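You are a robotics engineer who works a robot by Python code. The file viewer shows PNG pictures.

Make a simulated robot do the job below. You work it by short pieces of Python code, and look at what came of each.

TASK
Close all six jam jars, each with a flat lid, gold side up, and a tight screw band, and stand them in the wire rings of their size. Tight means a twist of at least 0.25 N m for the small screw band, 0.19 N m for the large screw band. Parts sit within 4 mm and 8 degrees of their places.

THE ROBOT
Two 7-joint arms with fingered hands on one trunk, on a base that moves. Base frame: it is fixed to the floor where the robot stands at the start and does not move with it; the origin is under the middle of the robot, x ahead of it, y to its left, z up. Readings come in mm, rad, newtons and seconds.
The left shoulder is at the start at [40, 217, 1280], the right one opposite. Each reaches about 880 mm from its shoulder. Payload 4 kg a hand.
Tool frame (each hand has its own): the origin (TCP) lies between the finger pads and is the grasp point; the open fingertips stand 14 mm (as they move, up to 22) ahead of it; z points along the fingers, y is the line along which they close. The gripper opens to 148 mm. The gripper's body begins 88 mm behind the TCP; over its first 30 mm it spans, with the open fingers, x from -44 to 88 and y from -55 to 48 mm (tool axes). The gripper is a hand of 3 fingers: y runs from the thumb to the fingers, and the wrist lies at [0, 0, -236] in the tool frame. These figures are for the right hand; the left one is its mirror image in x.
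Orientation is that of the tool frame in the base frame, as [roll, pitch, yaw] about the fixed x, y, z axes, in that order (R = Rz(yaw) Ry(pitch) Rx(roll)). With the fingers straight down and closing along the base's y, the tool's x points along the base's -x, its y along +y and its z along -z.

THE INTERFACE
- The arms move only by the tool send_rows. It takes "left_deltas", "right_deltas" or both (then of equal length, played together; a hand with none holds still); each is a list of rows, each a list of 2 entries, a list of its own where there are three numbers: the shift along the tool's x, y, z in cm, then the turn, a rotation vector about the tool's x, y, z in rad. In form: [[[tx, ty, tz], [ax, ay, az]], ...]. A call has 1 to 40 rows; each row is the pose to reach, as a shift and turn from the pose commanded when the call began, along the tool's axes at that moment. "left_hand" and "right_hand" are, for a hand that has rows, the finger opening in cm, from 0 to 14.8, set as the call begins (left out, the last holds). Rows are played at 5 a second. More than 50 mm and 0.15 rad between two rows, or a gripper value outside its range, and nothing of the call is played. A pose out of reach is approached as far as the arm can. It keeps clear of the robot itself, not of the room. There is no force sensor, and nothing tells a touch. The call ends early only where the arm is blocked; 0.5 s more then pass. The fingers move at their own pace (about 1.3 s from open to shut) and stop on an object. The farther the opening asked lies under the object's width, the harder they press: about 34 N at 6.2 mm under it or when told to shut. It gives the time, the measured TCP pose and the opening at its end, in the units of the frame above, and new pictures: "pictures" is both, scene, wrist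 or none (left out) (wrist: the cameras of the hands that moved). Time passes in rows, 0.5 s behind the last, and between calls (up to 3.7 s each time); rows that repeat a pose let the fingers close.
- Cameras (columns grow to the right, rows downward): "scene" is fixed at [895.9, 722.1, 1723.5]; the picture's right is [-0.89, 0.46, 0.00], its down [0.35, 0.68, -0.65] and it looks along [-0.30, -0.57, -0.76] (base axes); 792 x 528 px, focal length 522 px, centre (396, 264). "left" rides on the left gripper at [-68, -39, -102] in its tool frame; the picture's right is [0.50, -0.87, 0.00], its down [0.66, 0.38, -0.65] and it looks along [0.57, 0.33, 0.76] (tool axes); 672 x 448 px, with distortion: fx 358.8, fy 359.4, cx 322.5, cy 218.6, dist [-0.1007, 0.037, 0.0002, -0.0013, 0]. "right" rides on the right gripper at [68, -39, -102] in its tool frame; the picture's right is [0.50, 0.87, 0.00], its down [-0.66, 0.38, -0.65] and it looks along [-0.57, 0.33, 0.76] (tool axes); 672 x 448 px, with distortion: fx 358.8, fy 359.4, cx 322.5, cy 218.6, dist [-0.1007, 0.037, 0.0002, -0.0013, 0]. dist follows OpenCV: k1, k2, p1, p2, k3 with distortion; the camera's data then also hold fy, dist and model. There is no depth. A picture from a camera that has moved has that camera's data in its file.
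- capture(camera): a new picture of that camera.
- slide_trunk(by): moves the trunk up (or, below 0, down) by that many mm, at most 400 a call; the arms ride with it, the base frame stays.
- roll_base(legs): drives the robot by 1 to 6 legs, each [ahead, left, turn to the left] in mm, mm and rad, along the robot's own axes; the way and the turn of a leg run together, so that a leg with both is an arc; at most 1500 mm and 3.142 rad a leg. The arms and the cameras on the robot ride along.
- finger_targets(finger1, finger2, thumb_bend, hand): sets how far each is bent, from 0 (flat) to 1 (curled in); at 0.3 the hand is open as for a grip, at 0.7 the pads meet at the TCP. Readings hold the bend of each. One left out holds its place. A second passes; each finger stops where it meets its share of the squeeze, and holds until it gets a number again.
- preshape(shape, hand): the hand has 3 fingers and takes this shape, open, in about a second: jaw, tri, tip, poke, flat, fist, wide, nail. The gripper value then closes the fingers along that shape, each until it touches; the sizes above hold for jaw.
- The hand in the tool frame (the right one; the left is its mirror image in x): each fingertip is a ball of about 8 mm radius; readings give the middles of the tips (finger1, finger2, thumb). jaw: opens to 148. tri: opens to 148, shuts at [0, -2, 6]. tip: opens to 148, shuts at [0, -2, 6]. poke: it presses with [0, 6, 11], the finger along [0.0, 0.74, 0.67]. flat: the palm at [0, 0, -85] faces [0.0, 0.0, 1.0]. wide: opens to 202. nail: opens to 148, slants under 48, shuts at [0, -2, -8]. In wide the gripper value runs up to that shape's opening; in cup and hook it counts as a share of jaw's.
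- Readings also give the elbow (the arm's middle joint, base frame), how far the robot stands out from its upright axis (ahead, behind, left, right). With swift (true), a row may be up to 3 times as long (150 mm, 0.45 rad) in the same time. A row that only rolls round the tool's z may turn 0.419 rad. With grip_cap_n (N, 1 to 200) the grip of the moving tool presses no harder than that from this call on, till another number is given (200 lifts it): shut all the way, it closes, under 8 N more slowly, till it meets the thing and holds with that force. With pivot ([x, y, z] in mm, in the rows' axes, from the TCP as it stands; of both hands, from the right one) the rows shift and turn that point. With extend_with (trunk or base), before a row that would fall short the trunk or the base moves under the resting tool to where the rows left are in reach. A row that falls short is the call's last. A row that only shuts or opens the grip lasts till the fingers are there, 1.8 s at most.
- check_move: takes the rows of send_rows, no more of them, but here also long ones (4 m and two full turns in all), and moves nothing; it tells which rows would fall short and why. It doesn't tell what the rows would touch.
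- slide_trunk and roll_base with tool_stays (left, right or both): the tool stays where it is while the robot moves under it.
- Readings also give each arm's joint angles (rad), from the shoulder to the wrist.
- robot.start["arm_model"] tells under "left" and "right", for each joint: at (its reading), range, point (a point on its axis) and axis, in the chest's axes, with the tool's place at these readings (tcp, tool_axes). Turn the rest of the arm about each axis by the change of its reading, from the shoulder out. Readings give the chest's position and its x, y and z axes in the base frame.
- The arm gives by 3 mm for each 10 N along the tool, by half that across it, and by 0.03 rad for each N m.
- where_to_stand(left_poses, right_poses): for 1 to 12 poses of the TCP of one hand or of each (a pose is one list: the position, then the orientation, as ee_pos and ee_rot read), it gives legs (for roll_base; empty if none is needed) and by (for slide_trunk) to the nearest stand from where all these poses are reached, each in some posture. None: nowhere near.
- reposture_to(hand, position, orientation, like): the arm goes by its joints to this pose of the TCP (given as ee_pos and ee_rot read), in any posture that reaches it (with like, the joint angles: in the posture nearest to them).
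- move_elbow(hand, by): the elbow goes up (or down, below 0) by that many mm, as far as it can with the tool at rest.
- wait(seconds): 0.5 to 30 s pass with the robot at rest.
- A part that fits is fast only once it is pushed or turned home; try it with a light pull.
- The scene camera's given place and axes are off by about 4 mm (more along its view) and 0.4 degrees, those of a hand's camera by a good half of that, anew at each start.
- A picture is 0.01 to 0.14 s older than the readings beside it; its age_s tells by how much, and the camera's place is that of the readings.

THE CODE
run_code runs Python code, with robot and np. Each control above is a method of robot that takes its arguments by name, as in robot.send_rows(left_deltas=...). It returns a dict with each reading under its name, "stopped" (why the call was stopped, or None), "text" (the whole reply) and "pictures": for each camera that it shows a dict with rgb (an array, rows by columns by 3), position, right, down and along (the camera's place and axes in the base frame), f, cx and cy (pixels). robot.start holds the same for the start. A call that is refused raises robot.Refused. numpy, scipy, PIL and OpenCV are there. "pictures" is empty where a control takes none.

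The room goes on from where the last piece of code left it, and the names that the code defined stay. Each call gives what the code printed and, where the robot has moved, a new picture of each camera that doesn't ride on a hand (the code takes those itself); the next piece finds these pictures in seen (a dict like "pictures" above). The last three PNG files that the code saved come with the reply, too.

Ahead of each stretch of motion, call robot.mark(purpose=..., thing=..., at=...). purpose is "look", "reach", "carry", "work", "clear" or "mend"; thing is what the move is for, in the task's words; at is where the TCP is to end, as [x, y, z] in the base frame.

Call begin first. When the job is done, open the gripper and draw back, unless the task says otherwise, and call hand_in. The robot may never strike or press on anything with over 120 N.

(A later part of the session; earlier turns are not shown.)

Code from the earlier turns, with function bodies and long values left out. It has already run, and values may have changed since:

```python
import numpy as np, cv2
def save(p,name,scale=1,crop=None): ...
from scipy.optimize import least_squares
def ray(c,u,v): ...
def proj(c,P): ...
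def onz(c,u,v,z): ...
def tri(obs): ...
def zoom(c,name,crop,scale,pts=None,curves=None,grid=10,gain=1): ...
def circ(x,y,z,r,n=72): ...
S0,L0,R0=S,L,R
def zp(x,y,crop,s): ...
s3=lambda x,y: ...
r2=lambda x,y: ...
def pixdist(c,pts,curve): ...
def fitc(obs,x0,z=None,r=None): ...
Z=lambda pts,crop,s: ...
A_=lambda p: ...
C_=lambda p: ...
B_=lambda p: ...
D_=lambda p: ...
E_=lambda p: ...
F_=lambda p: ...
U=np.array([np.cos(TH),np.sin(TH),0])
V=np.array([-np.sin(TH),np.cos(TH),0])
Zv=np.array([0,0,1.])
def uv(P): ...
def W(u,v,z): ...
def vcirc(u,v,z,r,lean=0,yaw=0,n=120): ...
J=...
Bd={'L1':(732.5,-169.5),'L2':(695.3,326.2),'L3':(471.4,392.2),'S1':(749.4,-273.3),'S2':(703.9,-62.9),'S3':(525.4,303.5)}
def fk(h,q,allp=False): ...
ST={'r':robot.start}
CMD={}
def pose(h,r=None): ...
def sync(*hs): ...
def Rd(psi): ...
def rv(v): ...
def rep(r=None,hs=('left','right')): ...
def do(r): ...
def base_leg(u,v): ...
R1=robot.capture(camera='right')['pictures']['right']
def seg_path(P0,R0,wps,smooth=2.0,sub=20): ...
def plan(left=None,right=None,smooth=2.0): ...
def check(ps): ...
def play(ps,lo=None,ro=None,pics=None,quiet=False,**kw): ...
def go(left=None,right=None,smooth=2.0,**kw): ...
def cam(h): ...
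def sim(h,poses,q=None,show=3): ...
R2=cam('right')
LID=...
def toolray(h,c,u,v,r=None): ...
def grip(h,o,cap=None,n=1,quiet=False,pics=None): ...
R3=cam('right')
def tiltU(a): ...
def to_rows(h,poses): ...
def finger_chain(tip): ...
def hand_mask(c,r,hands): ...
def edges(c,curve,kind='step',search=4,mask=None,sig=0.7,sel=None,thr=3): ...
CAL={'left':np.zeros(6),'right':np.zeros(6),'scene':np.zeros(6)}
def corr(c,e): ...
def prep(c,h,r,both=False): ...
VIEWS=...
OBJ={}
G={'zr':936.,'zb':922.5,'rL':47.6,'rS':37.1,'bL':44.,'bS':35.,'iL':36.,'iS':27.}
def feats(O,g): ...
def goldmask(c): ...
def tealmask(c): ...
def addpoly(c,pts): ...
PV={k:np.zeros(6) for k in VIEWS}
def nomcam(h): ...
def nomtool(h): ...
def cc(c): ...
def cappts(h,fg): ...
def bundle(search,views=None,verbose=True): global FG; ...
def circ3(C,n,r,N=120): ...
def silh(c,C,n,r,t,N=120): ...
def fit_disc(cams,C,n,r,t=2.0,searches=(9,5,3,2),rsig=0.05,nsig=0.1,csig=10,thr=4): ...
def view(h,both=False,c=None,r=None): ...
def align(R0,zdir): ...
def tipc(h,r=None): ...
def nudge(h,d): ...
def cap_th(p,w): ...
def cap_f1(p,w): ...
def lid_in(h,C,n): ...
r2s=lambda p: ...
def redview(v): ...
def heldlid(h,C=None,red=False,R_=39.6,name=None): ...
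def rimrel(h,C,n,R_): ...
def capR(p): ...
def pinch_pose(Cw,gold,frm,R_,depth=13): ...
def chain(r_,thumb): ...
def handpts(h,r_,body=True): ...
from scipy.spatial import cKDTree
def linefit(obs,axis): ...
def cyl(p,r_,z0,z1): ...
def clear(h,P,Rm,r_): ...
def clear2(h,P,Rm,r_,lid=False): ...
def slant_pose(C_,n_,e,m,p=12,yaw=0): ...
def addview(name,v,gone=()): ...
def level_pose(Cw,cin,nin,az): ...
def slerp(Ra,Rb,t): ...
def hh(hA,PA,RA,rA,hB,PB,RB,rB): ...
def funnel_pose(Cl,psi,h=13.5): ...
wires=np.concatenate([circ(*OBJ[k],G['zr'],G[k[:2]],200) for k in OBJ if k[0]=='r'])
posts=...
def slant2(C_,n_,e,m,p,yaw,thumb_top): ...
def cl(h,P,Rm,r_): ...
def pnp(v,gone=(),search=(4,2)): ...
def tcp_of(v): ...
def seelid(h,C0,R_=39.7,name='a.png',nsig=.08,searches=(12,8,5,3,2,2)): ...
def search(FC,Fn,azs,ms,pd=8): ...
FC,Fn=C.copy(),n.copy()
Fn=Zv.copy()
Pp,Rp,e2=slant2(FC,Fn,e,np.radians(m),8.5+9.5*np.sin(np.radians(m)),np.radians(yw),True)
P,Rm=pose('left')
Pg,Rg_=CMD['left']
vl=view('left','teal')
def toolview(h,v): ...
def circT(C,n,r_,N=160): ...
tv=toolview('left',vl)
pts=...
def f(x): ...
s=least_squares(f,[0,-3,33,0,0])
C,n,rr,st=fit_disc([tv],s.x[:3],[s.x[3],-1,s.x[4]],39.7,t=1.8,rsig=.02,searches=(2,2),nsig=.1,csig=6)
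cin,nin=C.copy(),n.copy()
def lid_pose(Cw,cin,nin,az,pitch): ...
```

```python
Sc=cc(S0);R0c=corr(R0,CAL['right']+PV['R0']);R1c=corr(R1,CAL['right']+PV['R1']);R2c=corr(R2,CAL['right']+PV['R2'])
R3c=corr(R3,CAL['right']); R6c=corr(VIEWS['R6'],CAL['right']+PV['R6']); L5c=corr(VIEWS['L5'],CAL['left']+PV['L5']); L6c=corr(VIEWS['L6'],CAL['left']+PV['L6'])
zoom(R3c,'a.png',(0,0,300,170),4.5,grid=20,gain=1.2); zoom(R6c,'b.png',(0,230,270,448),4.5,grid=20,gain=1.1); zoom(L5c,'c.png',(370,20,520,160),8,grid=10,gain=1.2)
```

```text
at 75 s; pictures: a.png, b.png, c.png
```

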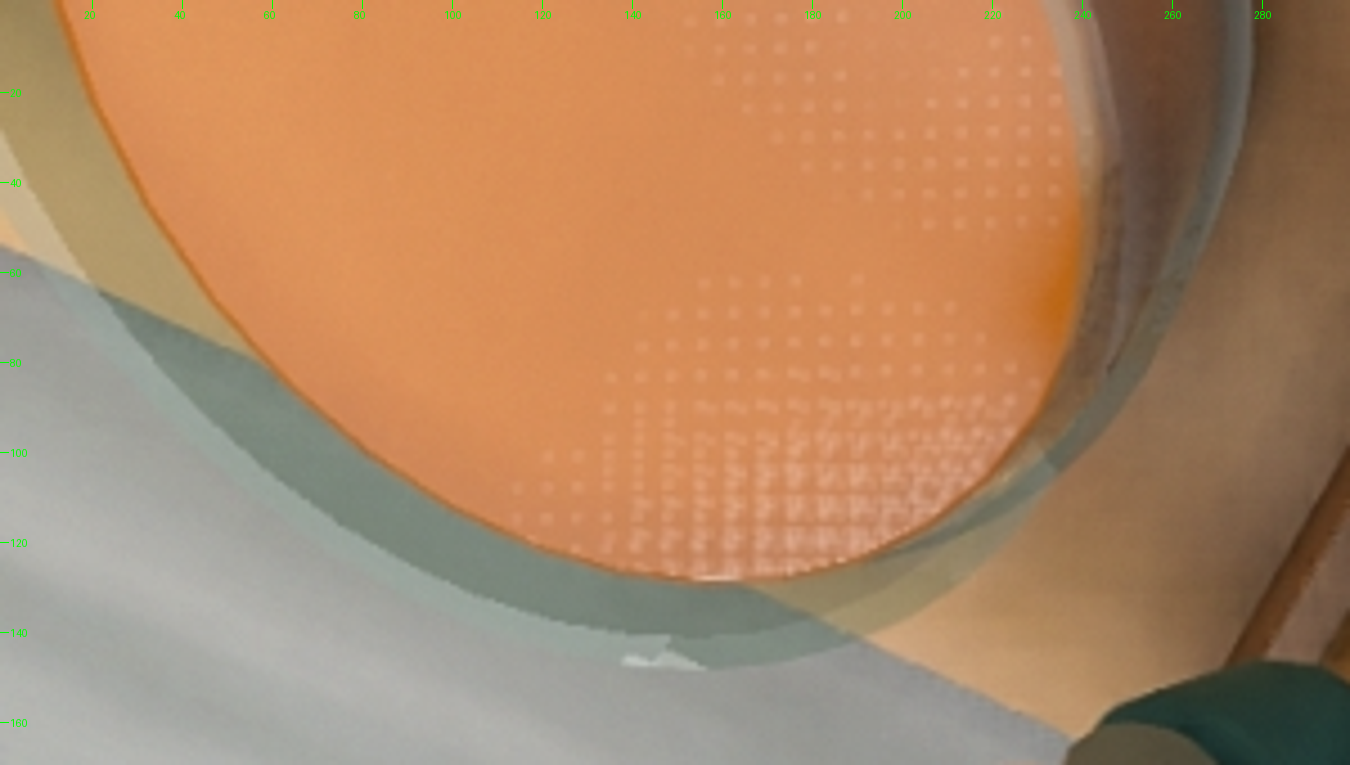

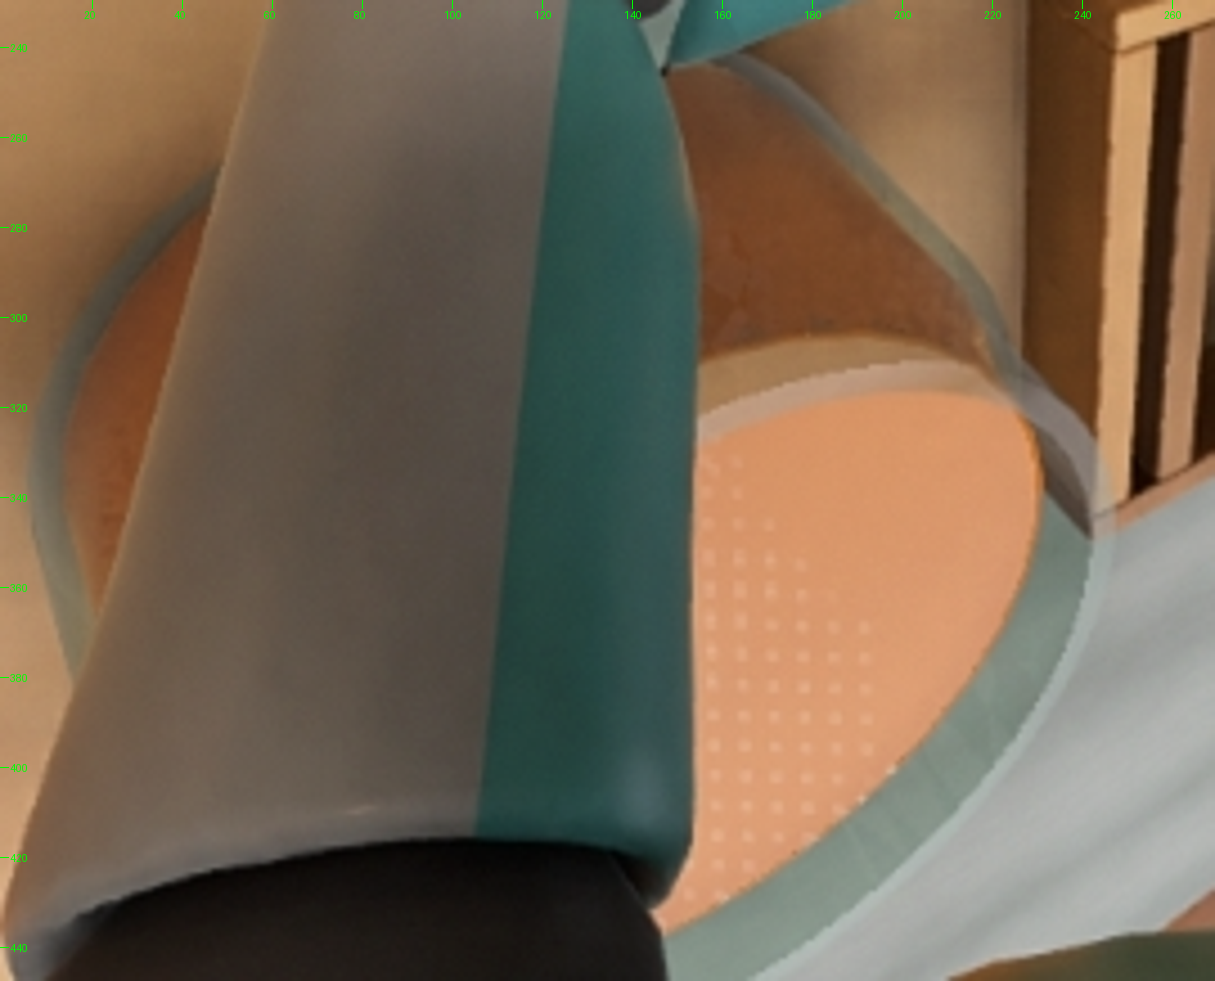

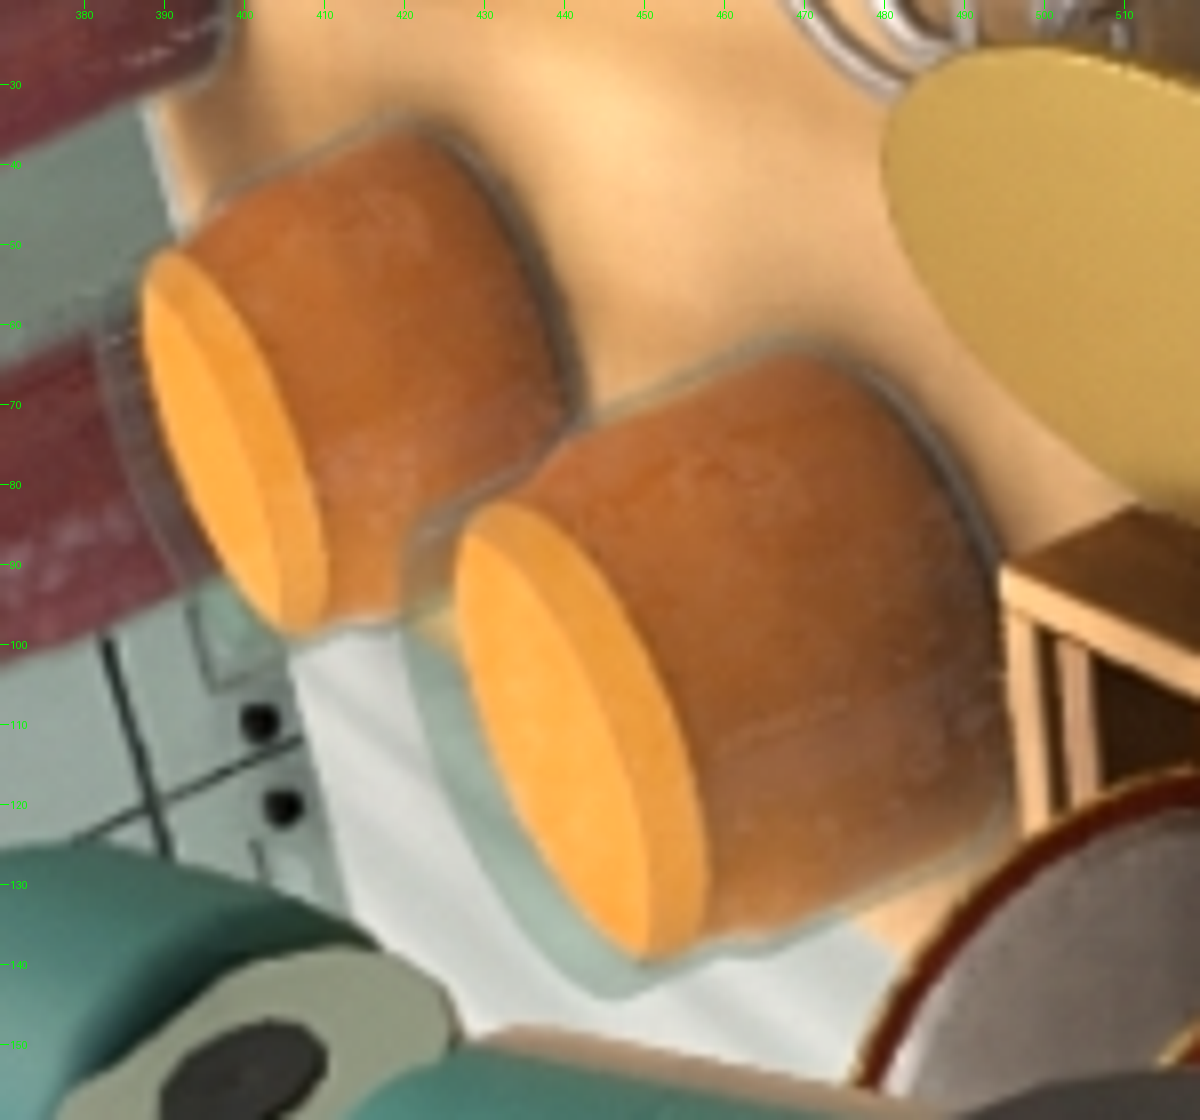

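```python
Za=lambda p:Z(p,(0,0),4.5); Zb=lambda p:Z(p,(0,230),4.5); Zc=lambda p:Z(p,(370,20),8)
rim_o=[(R3c,Za([(3,225),(100,370),(250,505),(450,620),(700,668),(870,640),(1000,545)])),(R6c,Zb([(700,413),(800,377),(920,359),(1050,385),(1112,500),(1085,640),(980,800),(850,920),(760,975)]))]
rim_i=[(R3c,Za([(5,140),(155,355),(350,525),(560,617),(700,638),(850,612)])),(R6c,Zb([(700,441),(800,407),(920,390),(1092,520),(1060,665),(950,805),(820,915),(735,960)]))]
jam=[(R3c,Za([(62,10),(150,205),(300,398),(500,532),(715,585),(900,542),(1040,410),(1085,250)])),(R6c,Zb([(700,360),(850,333),(960,352),(1042,490),(1010,610),(900,765),(760,880)])),(L5c,Zc([(455,580),(505,501),(590,575),(680,745),(710,880),(655,960),(560,870),(480,715)]))]
print('outer',fitc(rim_o,[823,16,967,39]));print('inner',fitc(rim_i,[823,16,967,36]));print('jam',fitc(jam,[823,16,960,36]))
p,_=fitc(rim_o,[823,16,967,39])
zoom(L5c,'c.png',(370,20,520,160),8,grid=10,gain=1.2,curves=[circ(p[0],p[1],p[2],p[3]),circ(p[0],p[1],909,42.5),circ(p[0],p[1],948,42.5)])
zoom(L6c,'a.png',(580,0,672,90),10,grid=10)
```

```text
outer (array([826.5,  17.6, 967.7,  41.2]), 1.29)
inner (array([826.4,  18.4, 967.1,  37.7]), 1.65)
jam (array([825.7,  18. , 959.4,  37.3]), 0.81)
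at 75 s; pictures: c.png, a.png
```

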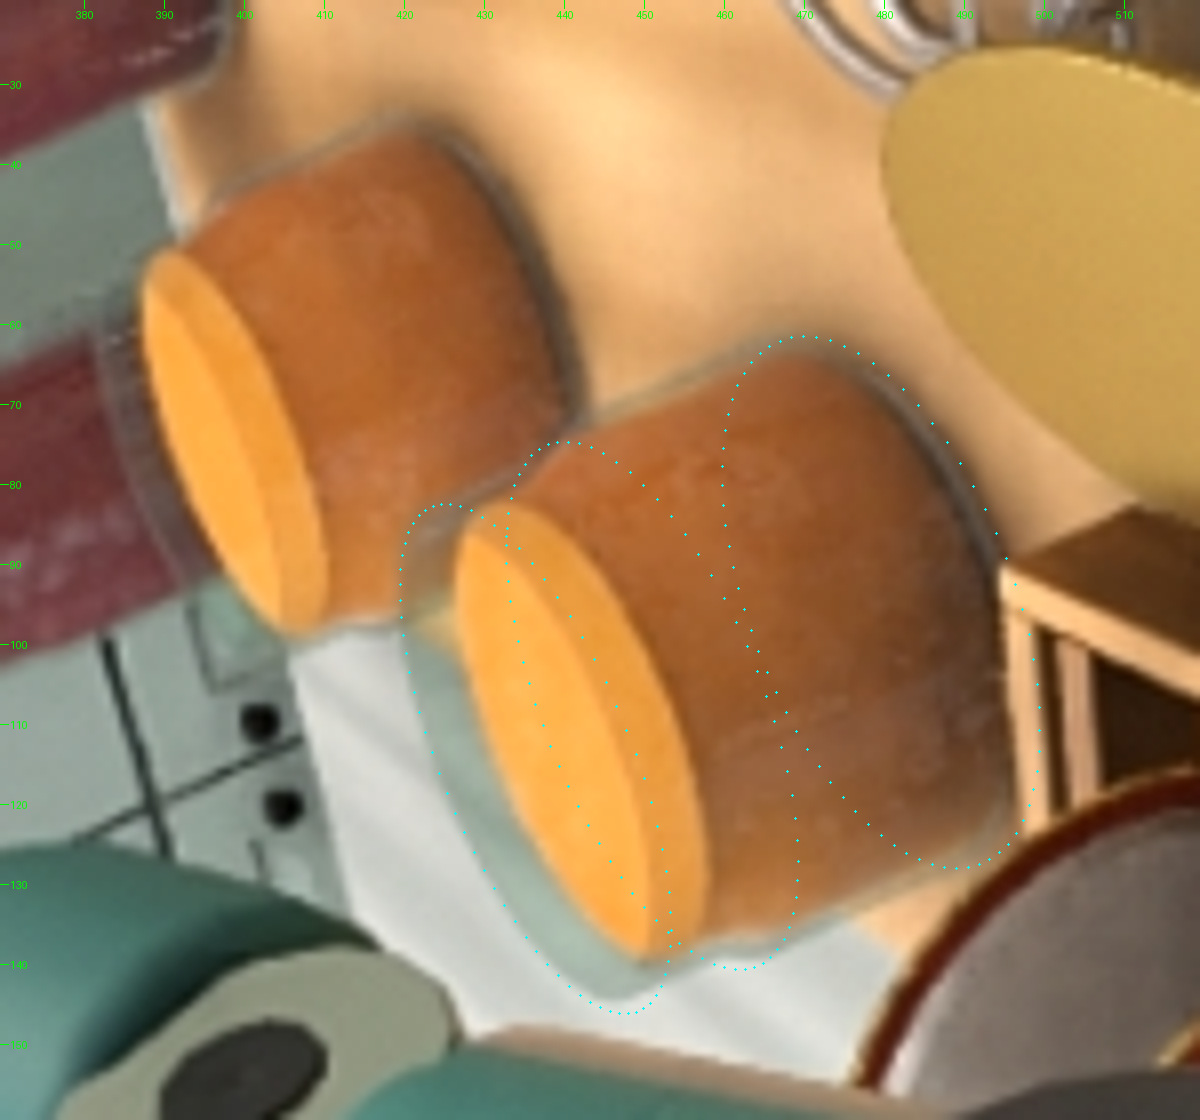

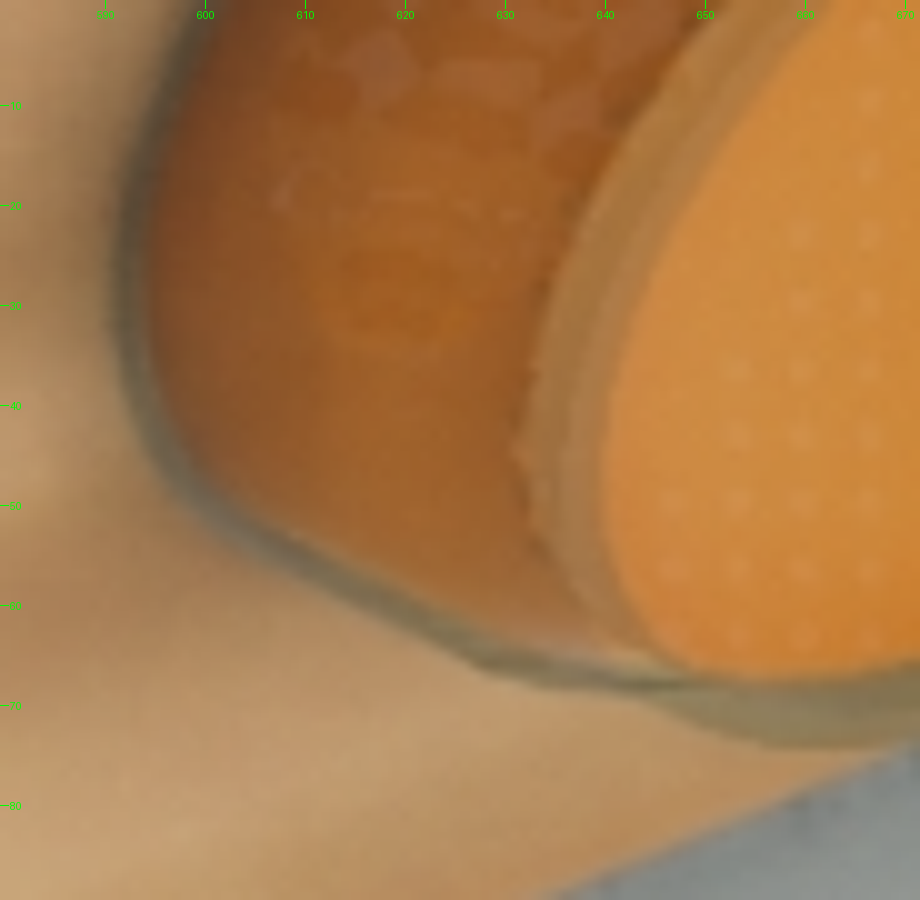

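```python
def fitjar(obs,x0,dims,free=(),sig=(.5,1.5),verbose=True):
    """obs: list of (cam,kind,pts); kinds o,i,j,b -> (z,r) in dims; free: names of dims to fit"""
    cams=[];[cams.append(o[0]) for o in obs if not any(o[0] is c for c in cams)]
    def un(x):
        d=dict(dims);d.update({k:x[2+i] for i,k in enumerate(free)});a=2+len(free)
        return x[:2],d,[x[a+6*i:a+6*i+6] for i in range(len(cams))]
    def f(x):
        p,d,pv=un(x);cs=[corr(c,e) for c,e in zip(cams,pv)];out=[]
        for c,k,pts in obs:
            ci=cs[[i for i,q in enumerate(cams) if q is c][0]]
            out.append(pixdist(ci,pts,circ(p[0],p[1],d['zj'] if k=='j' else d['zb'] if k=='b' else d['z'],d['r'+k],180))/.4)
        return np.r_[np.concatenate(out),np.concatenate([e/([sig[0]]*3+[sig[1]]*3)*(1 if 'dist' in c else 3) for c,e in zip(cams,pv)])]
    s=least_squares(f,np.r_[x0,[dims[k] for k in free],np.zeros(6*len(cams))],loss='soft_l1');p,d,pv=un(s.x)
    if verbose: print(uv(p),{k:round(float(d[k]),1) for k in free},'rms px',round(float(np.sqrt(np.mean(s.fun[:-6*len(cams)]**2))*.4),2),[np.round(e[:3],1).tolist() for e in pv])
    return p,d
DL=dict(z=967.7,zj=959.5,zb=909,ro=39.7,ri=36.7,rj=36.5,rb=41.5)
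obs=[(c,'o',p) for c,p in rim_o]+[(c,'i',p) for c,p in rim_i]+[(c,'j',p) for c,p in jam]+[(L5c,'o',Zc([(403,600),(440,750),(520,900),(610,997)])),(Sc,'o',A_([(535,715),(680,608),(645,791)])),(Sc,'j',A_([(547,730),(680,634),(780,690),(650,807)])),(R0c,'o',C_([(794,848),(1040,875),(935,923)])),(R0c,'j',C_([(807,835),(910,786),(1034,855),(930,898)]))]
p,DL=fitjar(obs,[825,17],DL,('z','zj','ro','ri','rj')); J['L2']=p
obs=[(Sc,'o',D_([(247,750),(395,613),(571,785),(425,920)])),(Sc,'j',D_([(385,639),(552,795),(480,675),(300,670)])),(L6c,'j',Z([(745,10),(585,190),(530,370),(560,560),(680,665),(800,678),(900,665)],(580,0),10)),(L6c,'o',Z([(700,715),(810,750),(915,742)],(580,0),10)),(L6c,'i',Z([(830,5),(680,205),(608,400),(615,560)],(580,0),10))]
p,_=fitjar(obs,J['L3'],DL); J['L3']=p
```

```text
[ 765.8 -305.9] {'z': 969.0, 'zj': 960.2, 'ro': 39.7, 'ri': 36.5, 'rj': 36.4} rms px 0.86 [[0.5, -1.3, 0.2], [0.1, 0.2, -0.8], [-0.1, 0.1, 0.0], [-0.0, 0.0, -0.0], [0.1, 0.1, 0.0]]
[749.8 218.8] {} rms px 0.71 [[-0.0, -0.0, 0.0], [0.2, 0.1, -0.1]]
at 75 s; pictures: none, as the robot has not moved
```

```python
DL['rb']=41.5
def dirv(az): return U*np.cos(np.radians(az))+V*np.sin(np.radians(az))
def lay_pose(jp,D,cin,nin,az,pitch=11,Rl=39.7,Rp=34.0):
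    th=np.radians(pitch); back=cin[2]-4.2
    d=D['ro']+8+1.5-back*np.cos(th)-9*np.sin(th)
    xp=(d*d+D['ri']**2-Rp**2)/(2*d); xc=(d*d+D['ri']**2-Rl**2)/(2*d)
    z=D['z']+max(3.9+(d-xp)*np.tan(th),.9+(d-xc)*np.tan(th))
    Cw=np.r_[jp,z]-dirv(az)*d
    return (*lid_pose(Cw,cin,nin,np.radians(az),th),d,Cw)
AZ=-38
Pq,Rq,d_,Cw=lay_pose(J['L3'],DL,cin,nin,AZ); print(uv(Pq),d_,uv(Cw))
sync('left');P0,R0_=CMD['left']
hov=Pq+[0,0,28]-dirv(AZ)*6
ps=plan(left=[((P0+Pq)/2+[0,0,60],slerp(R0_,Rq,.55),30,.13),(hov+[0,0,12],Rq,30,.13),(hov,Rq,15,.1),('hold',1)]);check(ps);sim('left',ps['left'])
def envpts(jars=None,bands=None,lids=(2,3,4,5,6),extra=()):
    o=[wires,posts]+[vcirc(783,LID[k][1]+1.5,LID[k][2]+1,LID[k][3]) for k in lids]
    for k in (jars if jars is not None else J): o.append(cyl(J[k],42,909,973) if k[0]=='L' else cyl(J[k],33,909,1009)); o.append(np.concatenate([circ(*J[k],973 if k[0]=='L' else 1009,r_,30) for r_ in (10,20,30)]))
    for k in (bands if bands is not None else Bd): o.append(cyl(OBJ['b'+k],G['b'+k[0]],909,924.3))
    o.append(np.array([W(u,v,927) for v in range(-240,-20,4) for u in(736,825)]))
    return np.concatenate(o+list(extra))
def pathclear(h,poses,r_,env):
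    t=cKDTree(env);H=handpts(h,r_);best=(1e9,)
    for k,(P,Rm) in enumerate(poses):
        X=P+H[:,:3]@Rm.T; d,j=t.query(X); d=d-H[:,3]; i=d.argmin(); fl=(X[:,2]-H[:,3]-909)
        best=min(best,(round(float(d[i]),1),k,int(i),uv(env[j[i]]).round().tolist()),(round(float(fl.min()),1),k,int(fl.argmin()),'board'),key=lambda x:x[0])
    return best
print(pathclear('left',ps['left'],10,envpts()),pathclear('left',[(Pq-[0,0,6],Rq)],26,envpts(jars=[])))
```

```text
[711.5 254.8 975.4] 23.975989798003482 [730.9 233.6 974.5]
15 rows; every row is in reach
left fingertips at the last pose, as now bent (base frame): [[553.0, 519.0, 997.0], [550.0, 508.0, 998.0], [556.0, 512.0, 1012.0]]
0 [ 1.38  0.66 -1.74  0.99 -1.08  1.74 -2.43] [ 479.4  266.6 1222.6] 0.001
3 [ 1.3   0.9  -1.61  1.18 -0.9   1.46 -2.24] [ 419.7  333.5 1217.5] 0.0
6 [ 1.16  1.11 -1.48  1.34 -0.65  1.13 -2.1 ] [ 353.4  379.5 1213.9] 0.0
9 [ 0.9   1.22 -1.32  1.38 -0.26  0.85 -2.21] [ 302.6  398.9 1198.7] 0.0
12 [ 0.66  1.23 -1.15  1.37  0.1   0.72 -2.42] [ 279.1  400.7 1178.2] 0.0
14 [ 0.66  1.23 -1.15  1.36  0.1   0.72 -2.43] [ 279.7  399.8 1176. ] 0.0
(19.0, 13, 35, [715.0, 243.0, 973.0]) (26.7, 0, 23, 'board')
at 75 s; pictures: scene
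```

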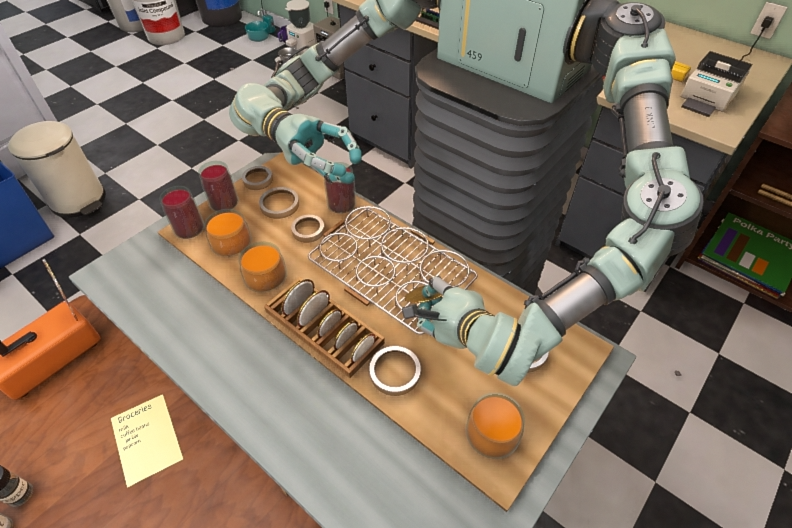

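```python
robot.mark(purpose='carry',thing='large flat lid',at=list(Pq))
play(ps)
vl=view('left','teal'); P,Rm=pose('left')
jc=lambda p,D:[circ(*p,D['z'],D['ro']),circ(*p,D['zj'],D['rj']),circ(*p,D['zb'],D['rb'])]
zoom(vl,'a.png',(0,0,672,448),2,curves=jc(J['L3'],DL)+[silh(vl,P+Rm@cin,Rm@nin,39.7,1.8)],grid=0)
```

```text
t 79.1 stopped None chest z 1283.0
  left uvz [ 705.6  258.7 1002.8] z-axis [ 0.78  -0.607 -0.152] psi 0.910 open 4.2  err(uvz) [-1.2  0.1 -0.6] rot(tool) [-0.002  -0.002  -0.0075]
     q [0.642, 1.243, -1.129, 1.391, 0.108, 0.7, -2.417] elbow [ 273.1  402.  1177. ] tips [[-6.1, 5.1, 4.2], [4.8, 4.1, 3.8], [0.0, -10.3, 6.4]]
at 79 s; pictures: scene, a.png
```

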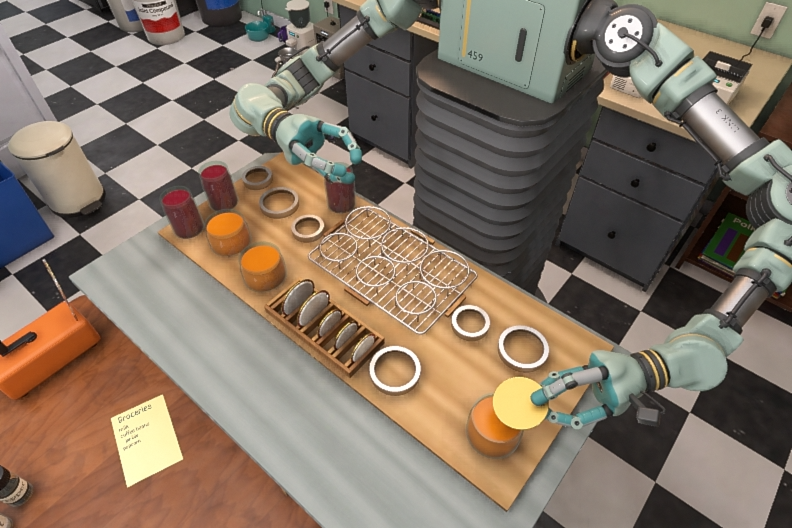

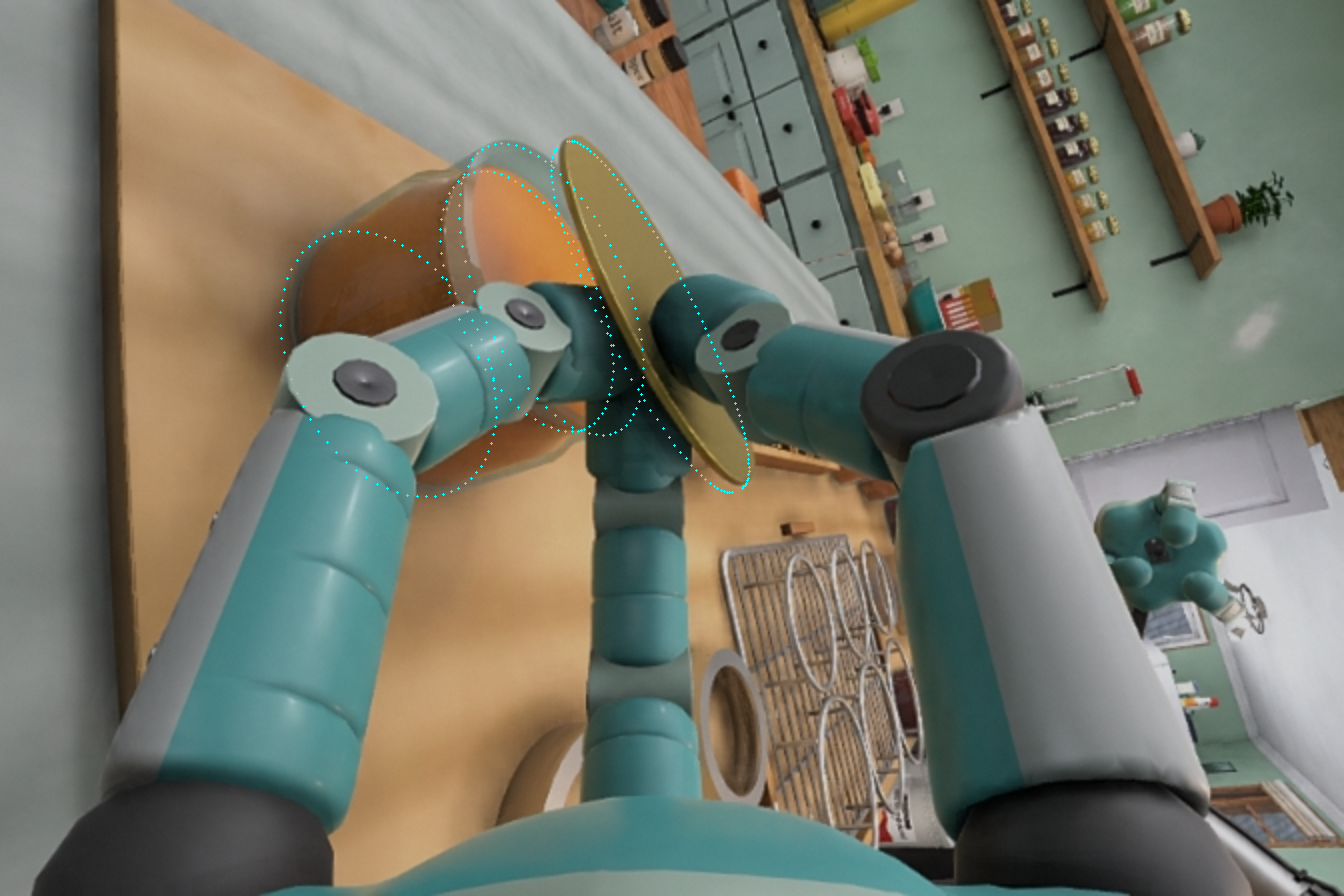

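```python
def best(h,v):
    P1,R1_=pose(h);P2,R2_=tcp_of(v); return (P1+P2)/2,slerp(R1_,R2_,.5)
def resync(h,v,w=1.0):
    P,Rm=best(h,v); P0,R0_=CMD[h]; CMD[h]=(P0+(P-P0)*w,slerp(R0_,Rm,w))
print(uv(best('left',vl)[0]-CMD['left'][0]))
resync('left',vl,.7)
go(left=[(Pq+[0,0,10],Rq,10,.1),(Pq,Rq,6,.1)],smooth=1.2)
vl=view('left','teal'); P,Rm=tcp_of(vl); print(uv(best('left',vl)[0]-Pq))
zoom(vl,'a.png',(130,30,430,280),4,curves=jc(J['L3'],DL)[:1]+[silh(vl,P+Rm@cin,Rm@nin,39.7,1.8)],grid=0)
```

```text
[-0.8 -0.2  0.1]
t 80.4 stopped None chest z 1282.8
  left uvz [711.3 254.8 975. ] z-axis [ 0.781 -0.606 -0.15 ] psi 0.857 open 4.2  err(uvz) [-0.2 -0.  -0.4] rot(tool) [-0.     -0.0032  0.0004]
     q [0.646, 1.182, -1.171, 1.306, 0.131, 0.749, -2.498] elbow [ 286.5  394.1 1164.7] tips [[-6.1, 5.1, 4.2], [4.8, 4.1, 3.8], [0.0, -10.3, 6.4]]
[-0.5  0.4 -1.4]
at 80 s; pictures: scene, a.png
```

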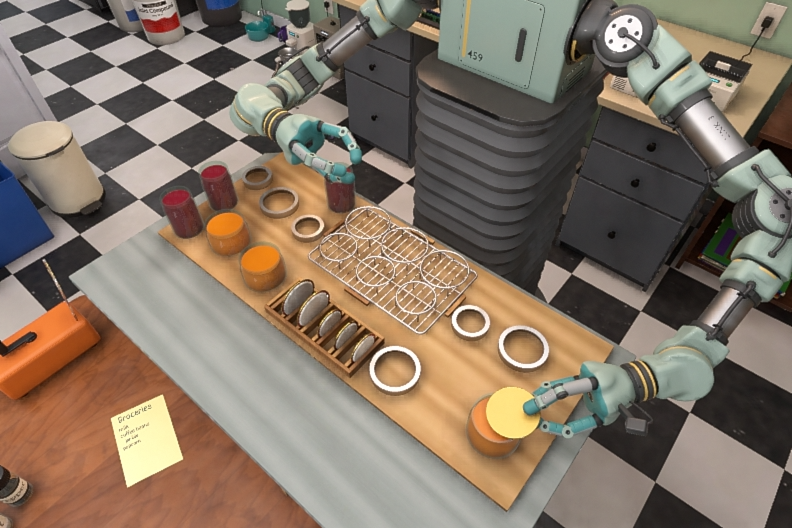

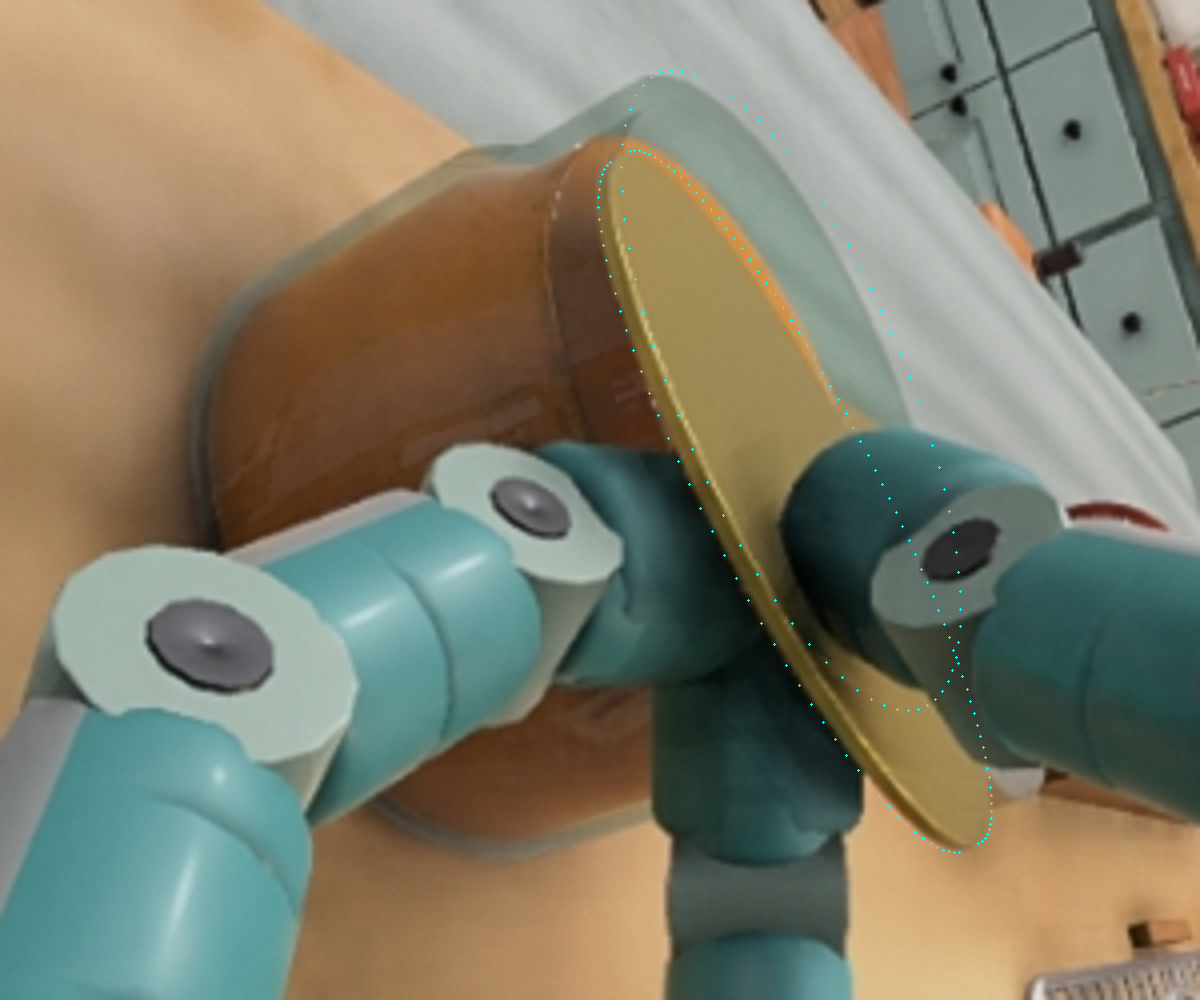

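```python
def flatR(az,pitch):
    d0=dirv(az);th=np.radians(pitch);z=d0*np.cos(th)-Zv*np.sin(th);y=-(Zv*np.cos(th)+d0*np.sin(th));return np.c_[np.cross(y,z),y,z]
def ball_pose(jp,az,s,z,Rm,r_): return np.r_[jp,z]-dirv(az)*s-Rm@np.array([0,r_/2,6.])
Rs=flatR(AZ,8.6); P0=CMD['left'][0]
b1=ball_pose(J['L3'],AZ,70,957,Rs,26); b2=ball_pose(J['L3'],AZ,71,973.3,Rs,26)
print(uv(P0),uv(b1),uv(b2))
robot.mark(purpose='work',thing='large flat lid',at=list(ball_pose(J['L3'],AZ,41.6,974.5,Rs,26)))
go(left=[('hold',.5),(P0-[0,0,5.5]-dirv(AZ)*2,None,6,.1),(b1,Rs,12,.1),(b2,Rs,10,.1)],smooth=1.0,lo=36)
vl=view('left','teal'); vs=view('scene'); print(uv(best('left',vl)[0]-CMD['left'][0]))
C0=np.r_[Cw[:2],972.9]
zoom(vl,'a.png',(130,0,480,300),3.5,curves=jc(J['L3'],DL)[:1]+[silh(vl,C0,Zv,39.7,1.8)],grid=0)
zoom(vs,'b.png',(455,370,575,470),9,curves=jc(J['L3'],DL)[:1]+[silh(vs,C0,Zv,39.7,1.8)],grid=0)
```

```text
[711.5 254.8 975.4] [691.5 264.4 970.8] [690.7 265.  987.1]
t 83.1 stopped None chest z 1282.8
  left uvz [690.5 264.9 985.7] z-axis [ 0.78  -0.607 -0.151] psi 0.916 open 35.1  err(uvz) [-0.2 -0.1 -1.4] rot(tool) [-0.0011 -0.0018 -0.0013]
     q [0.592, 1.253, -1.14, 1.381, 0.162, 0.75, -2.512] elbow [ 267.4  404.4 1175.9] tips [[-22.3, 13.0, 5.4], [22.1, 13.1, 5.9], [-0.6, -26.2, 5.8]]
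[-0.4  0.4 -0.9]
at 83 s; pictures: scene, a.png, b.png
```

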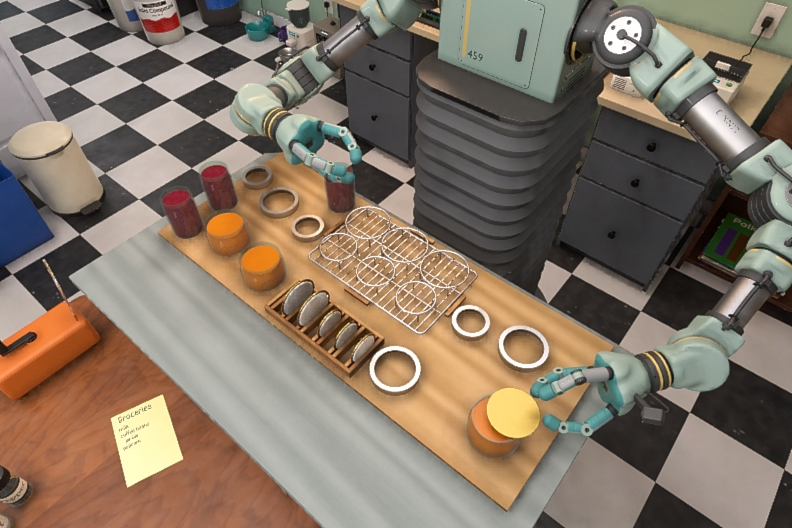

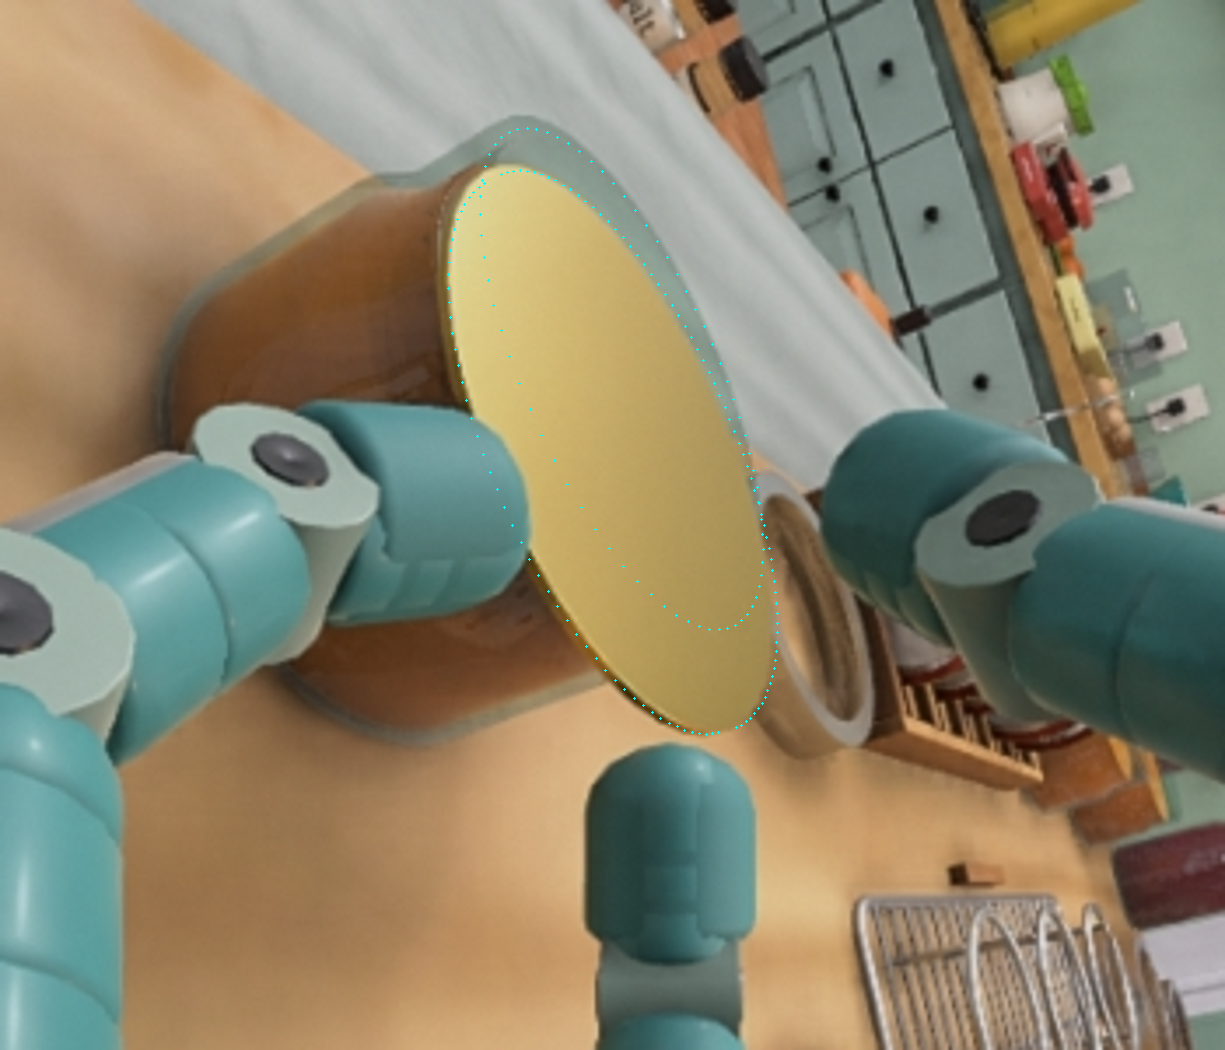

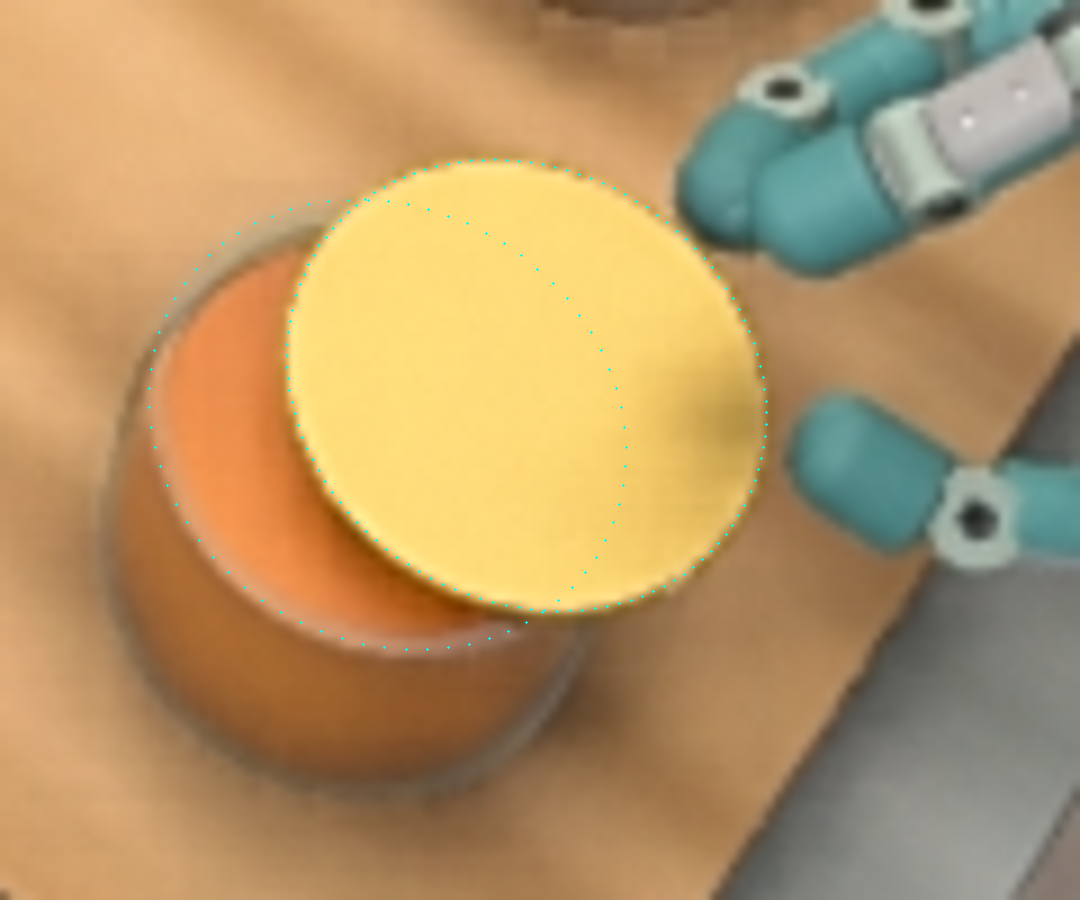

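```python
bp=lambda s,z: ball_pose(J['L3'],AZ,s,z+0.8,Rs,26)
go(left=[(bp(62,973.5),Rs,6,.1),(bp(52,975.5),Rs,5,.1),(bp(42,974),Rs,4,.1)],smooth=1.0)
vl=view('left','teal'); vs=view('scene'); print(uv(best('left',vl)[0]-CMD['left'][0]))
C0=np.r_[J['L3'],969.9]
zoom(vl,'a.png',(130,0,480,300),3.5,curves=[silh(vl,C0,Zv,39.7,1.8)],grid=0)
zoom(vs,'b.png',(455,370,575,470),9,curves=[silh(vs,C0,Zv,39.7,1.8)],grid=0)
```

```text
t 85.3 stopped None chest z 1282.8
  left uvz [715.3 245.5 987.7] z-axis [ 0.78  -0.607 -0.153] psi 0.929 open 35.7  err(uvz) [ 1.7 -1.6 -0.9] rot(tool) [-0.0031 -0.0015 -0.0033]
     q [0.653, 1.199, -1.152, 1.367, 0.127, 0.684, -2.443] elbow [ 281.8  394.8 1166.7] tips [[-22.3, 13.0, 5.4], [22.1, 13.1, 5.9], [-0.6, -26.2, 5.8]]
[ 1.4 -1.1 -0.2]
at 85 s; pictures: scene, a.png, b.png
```

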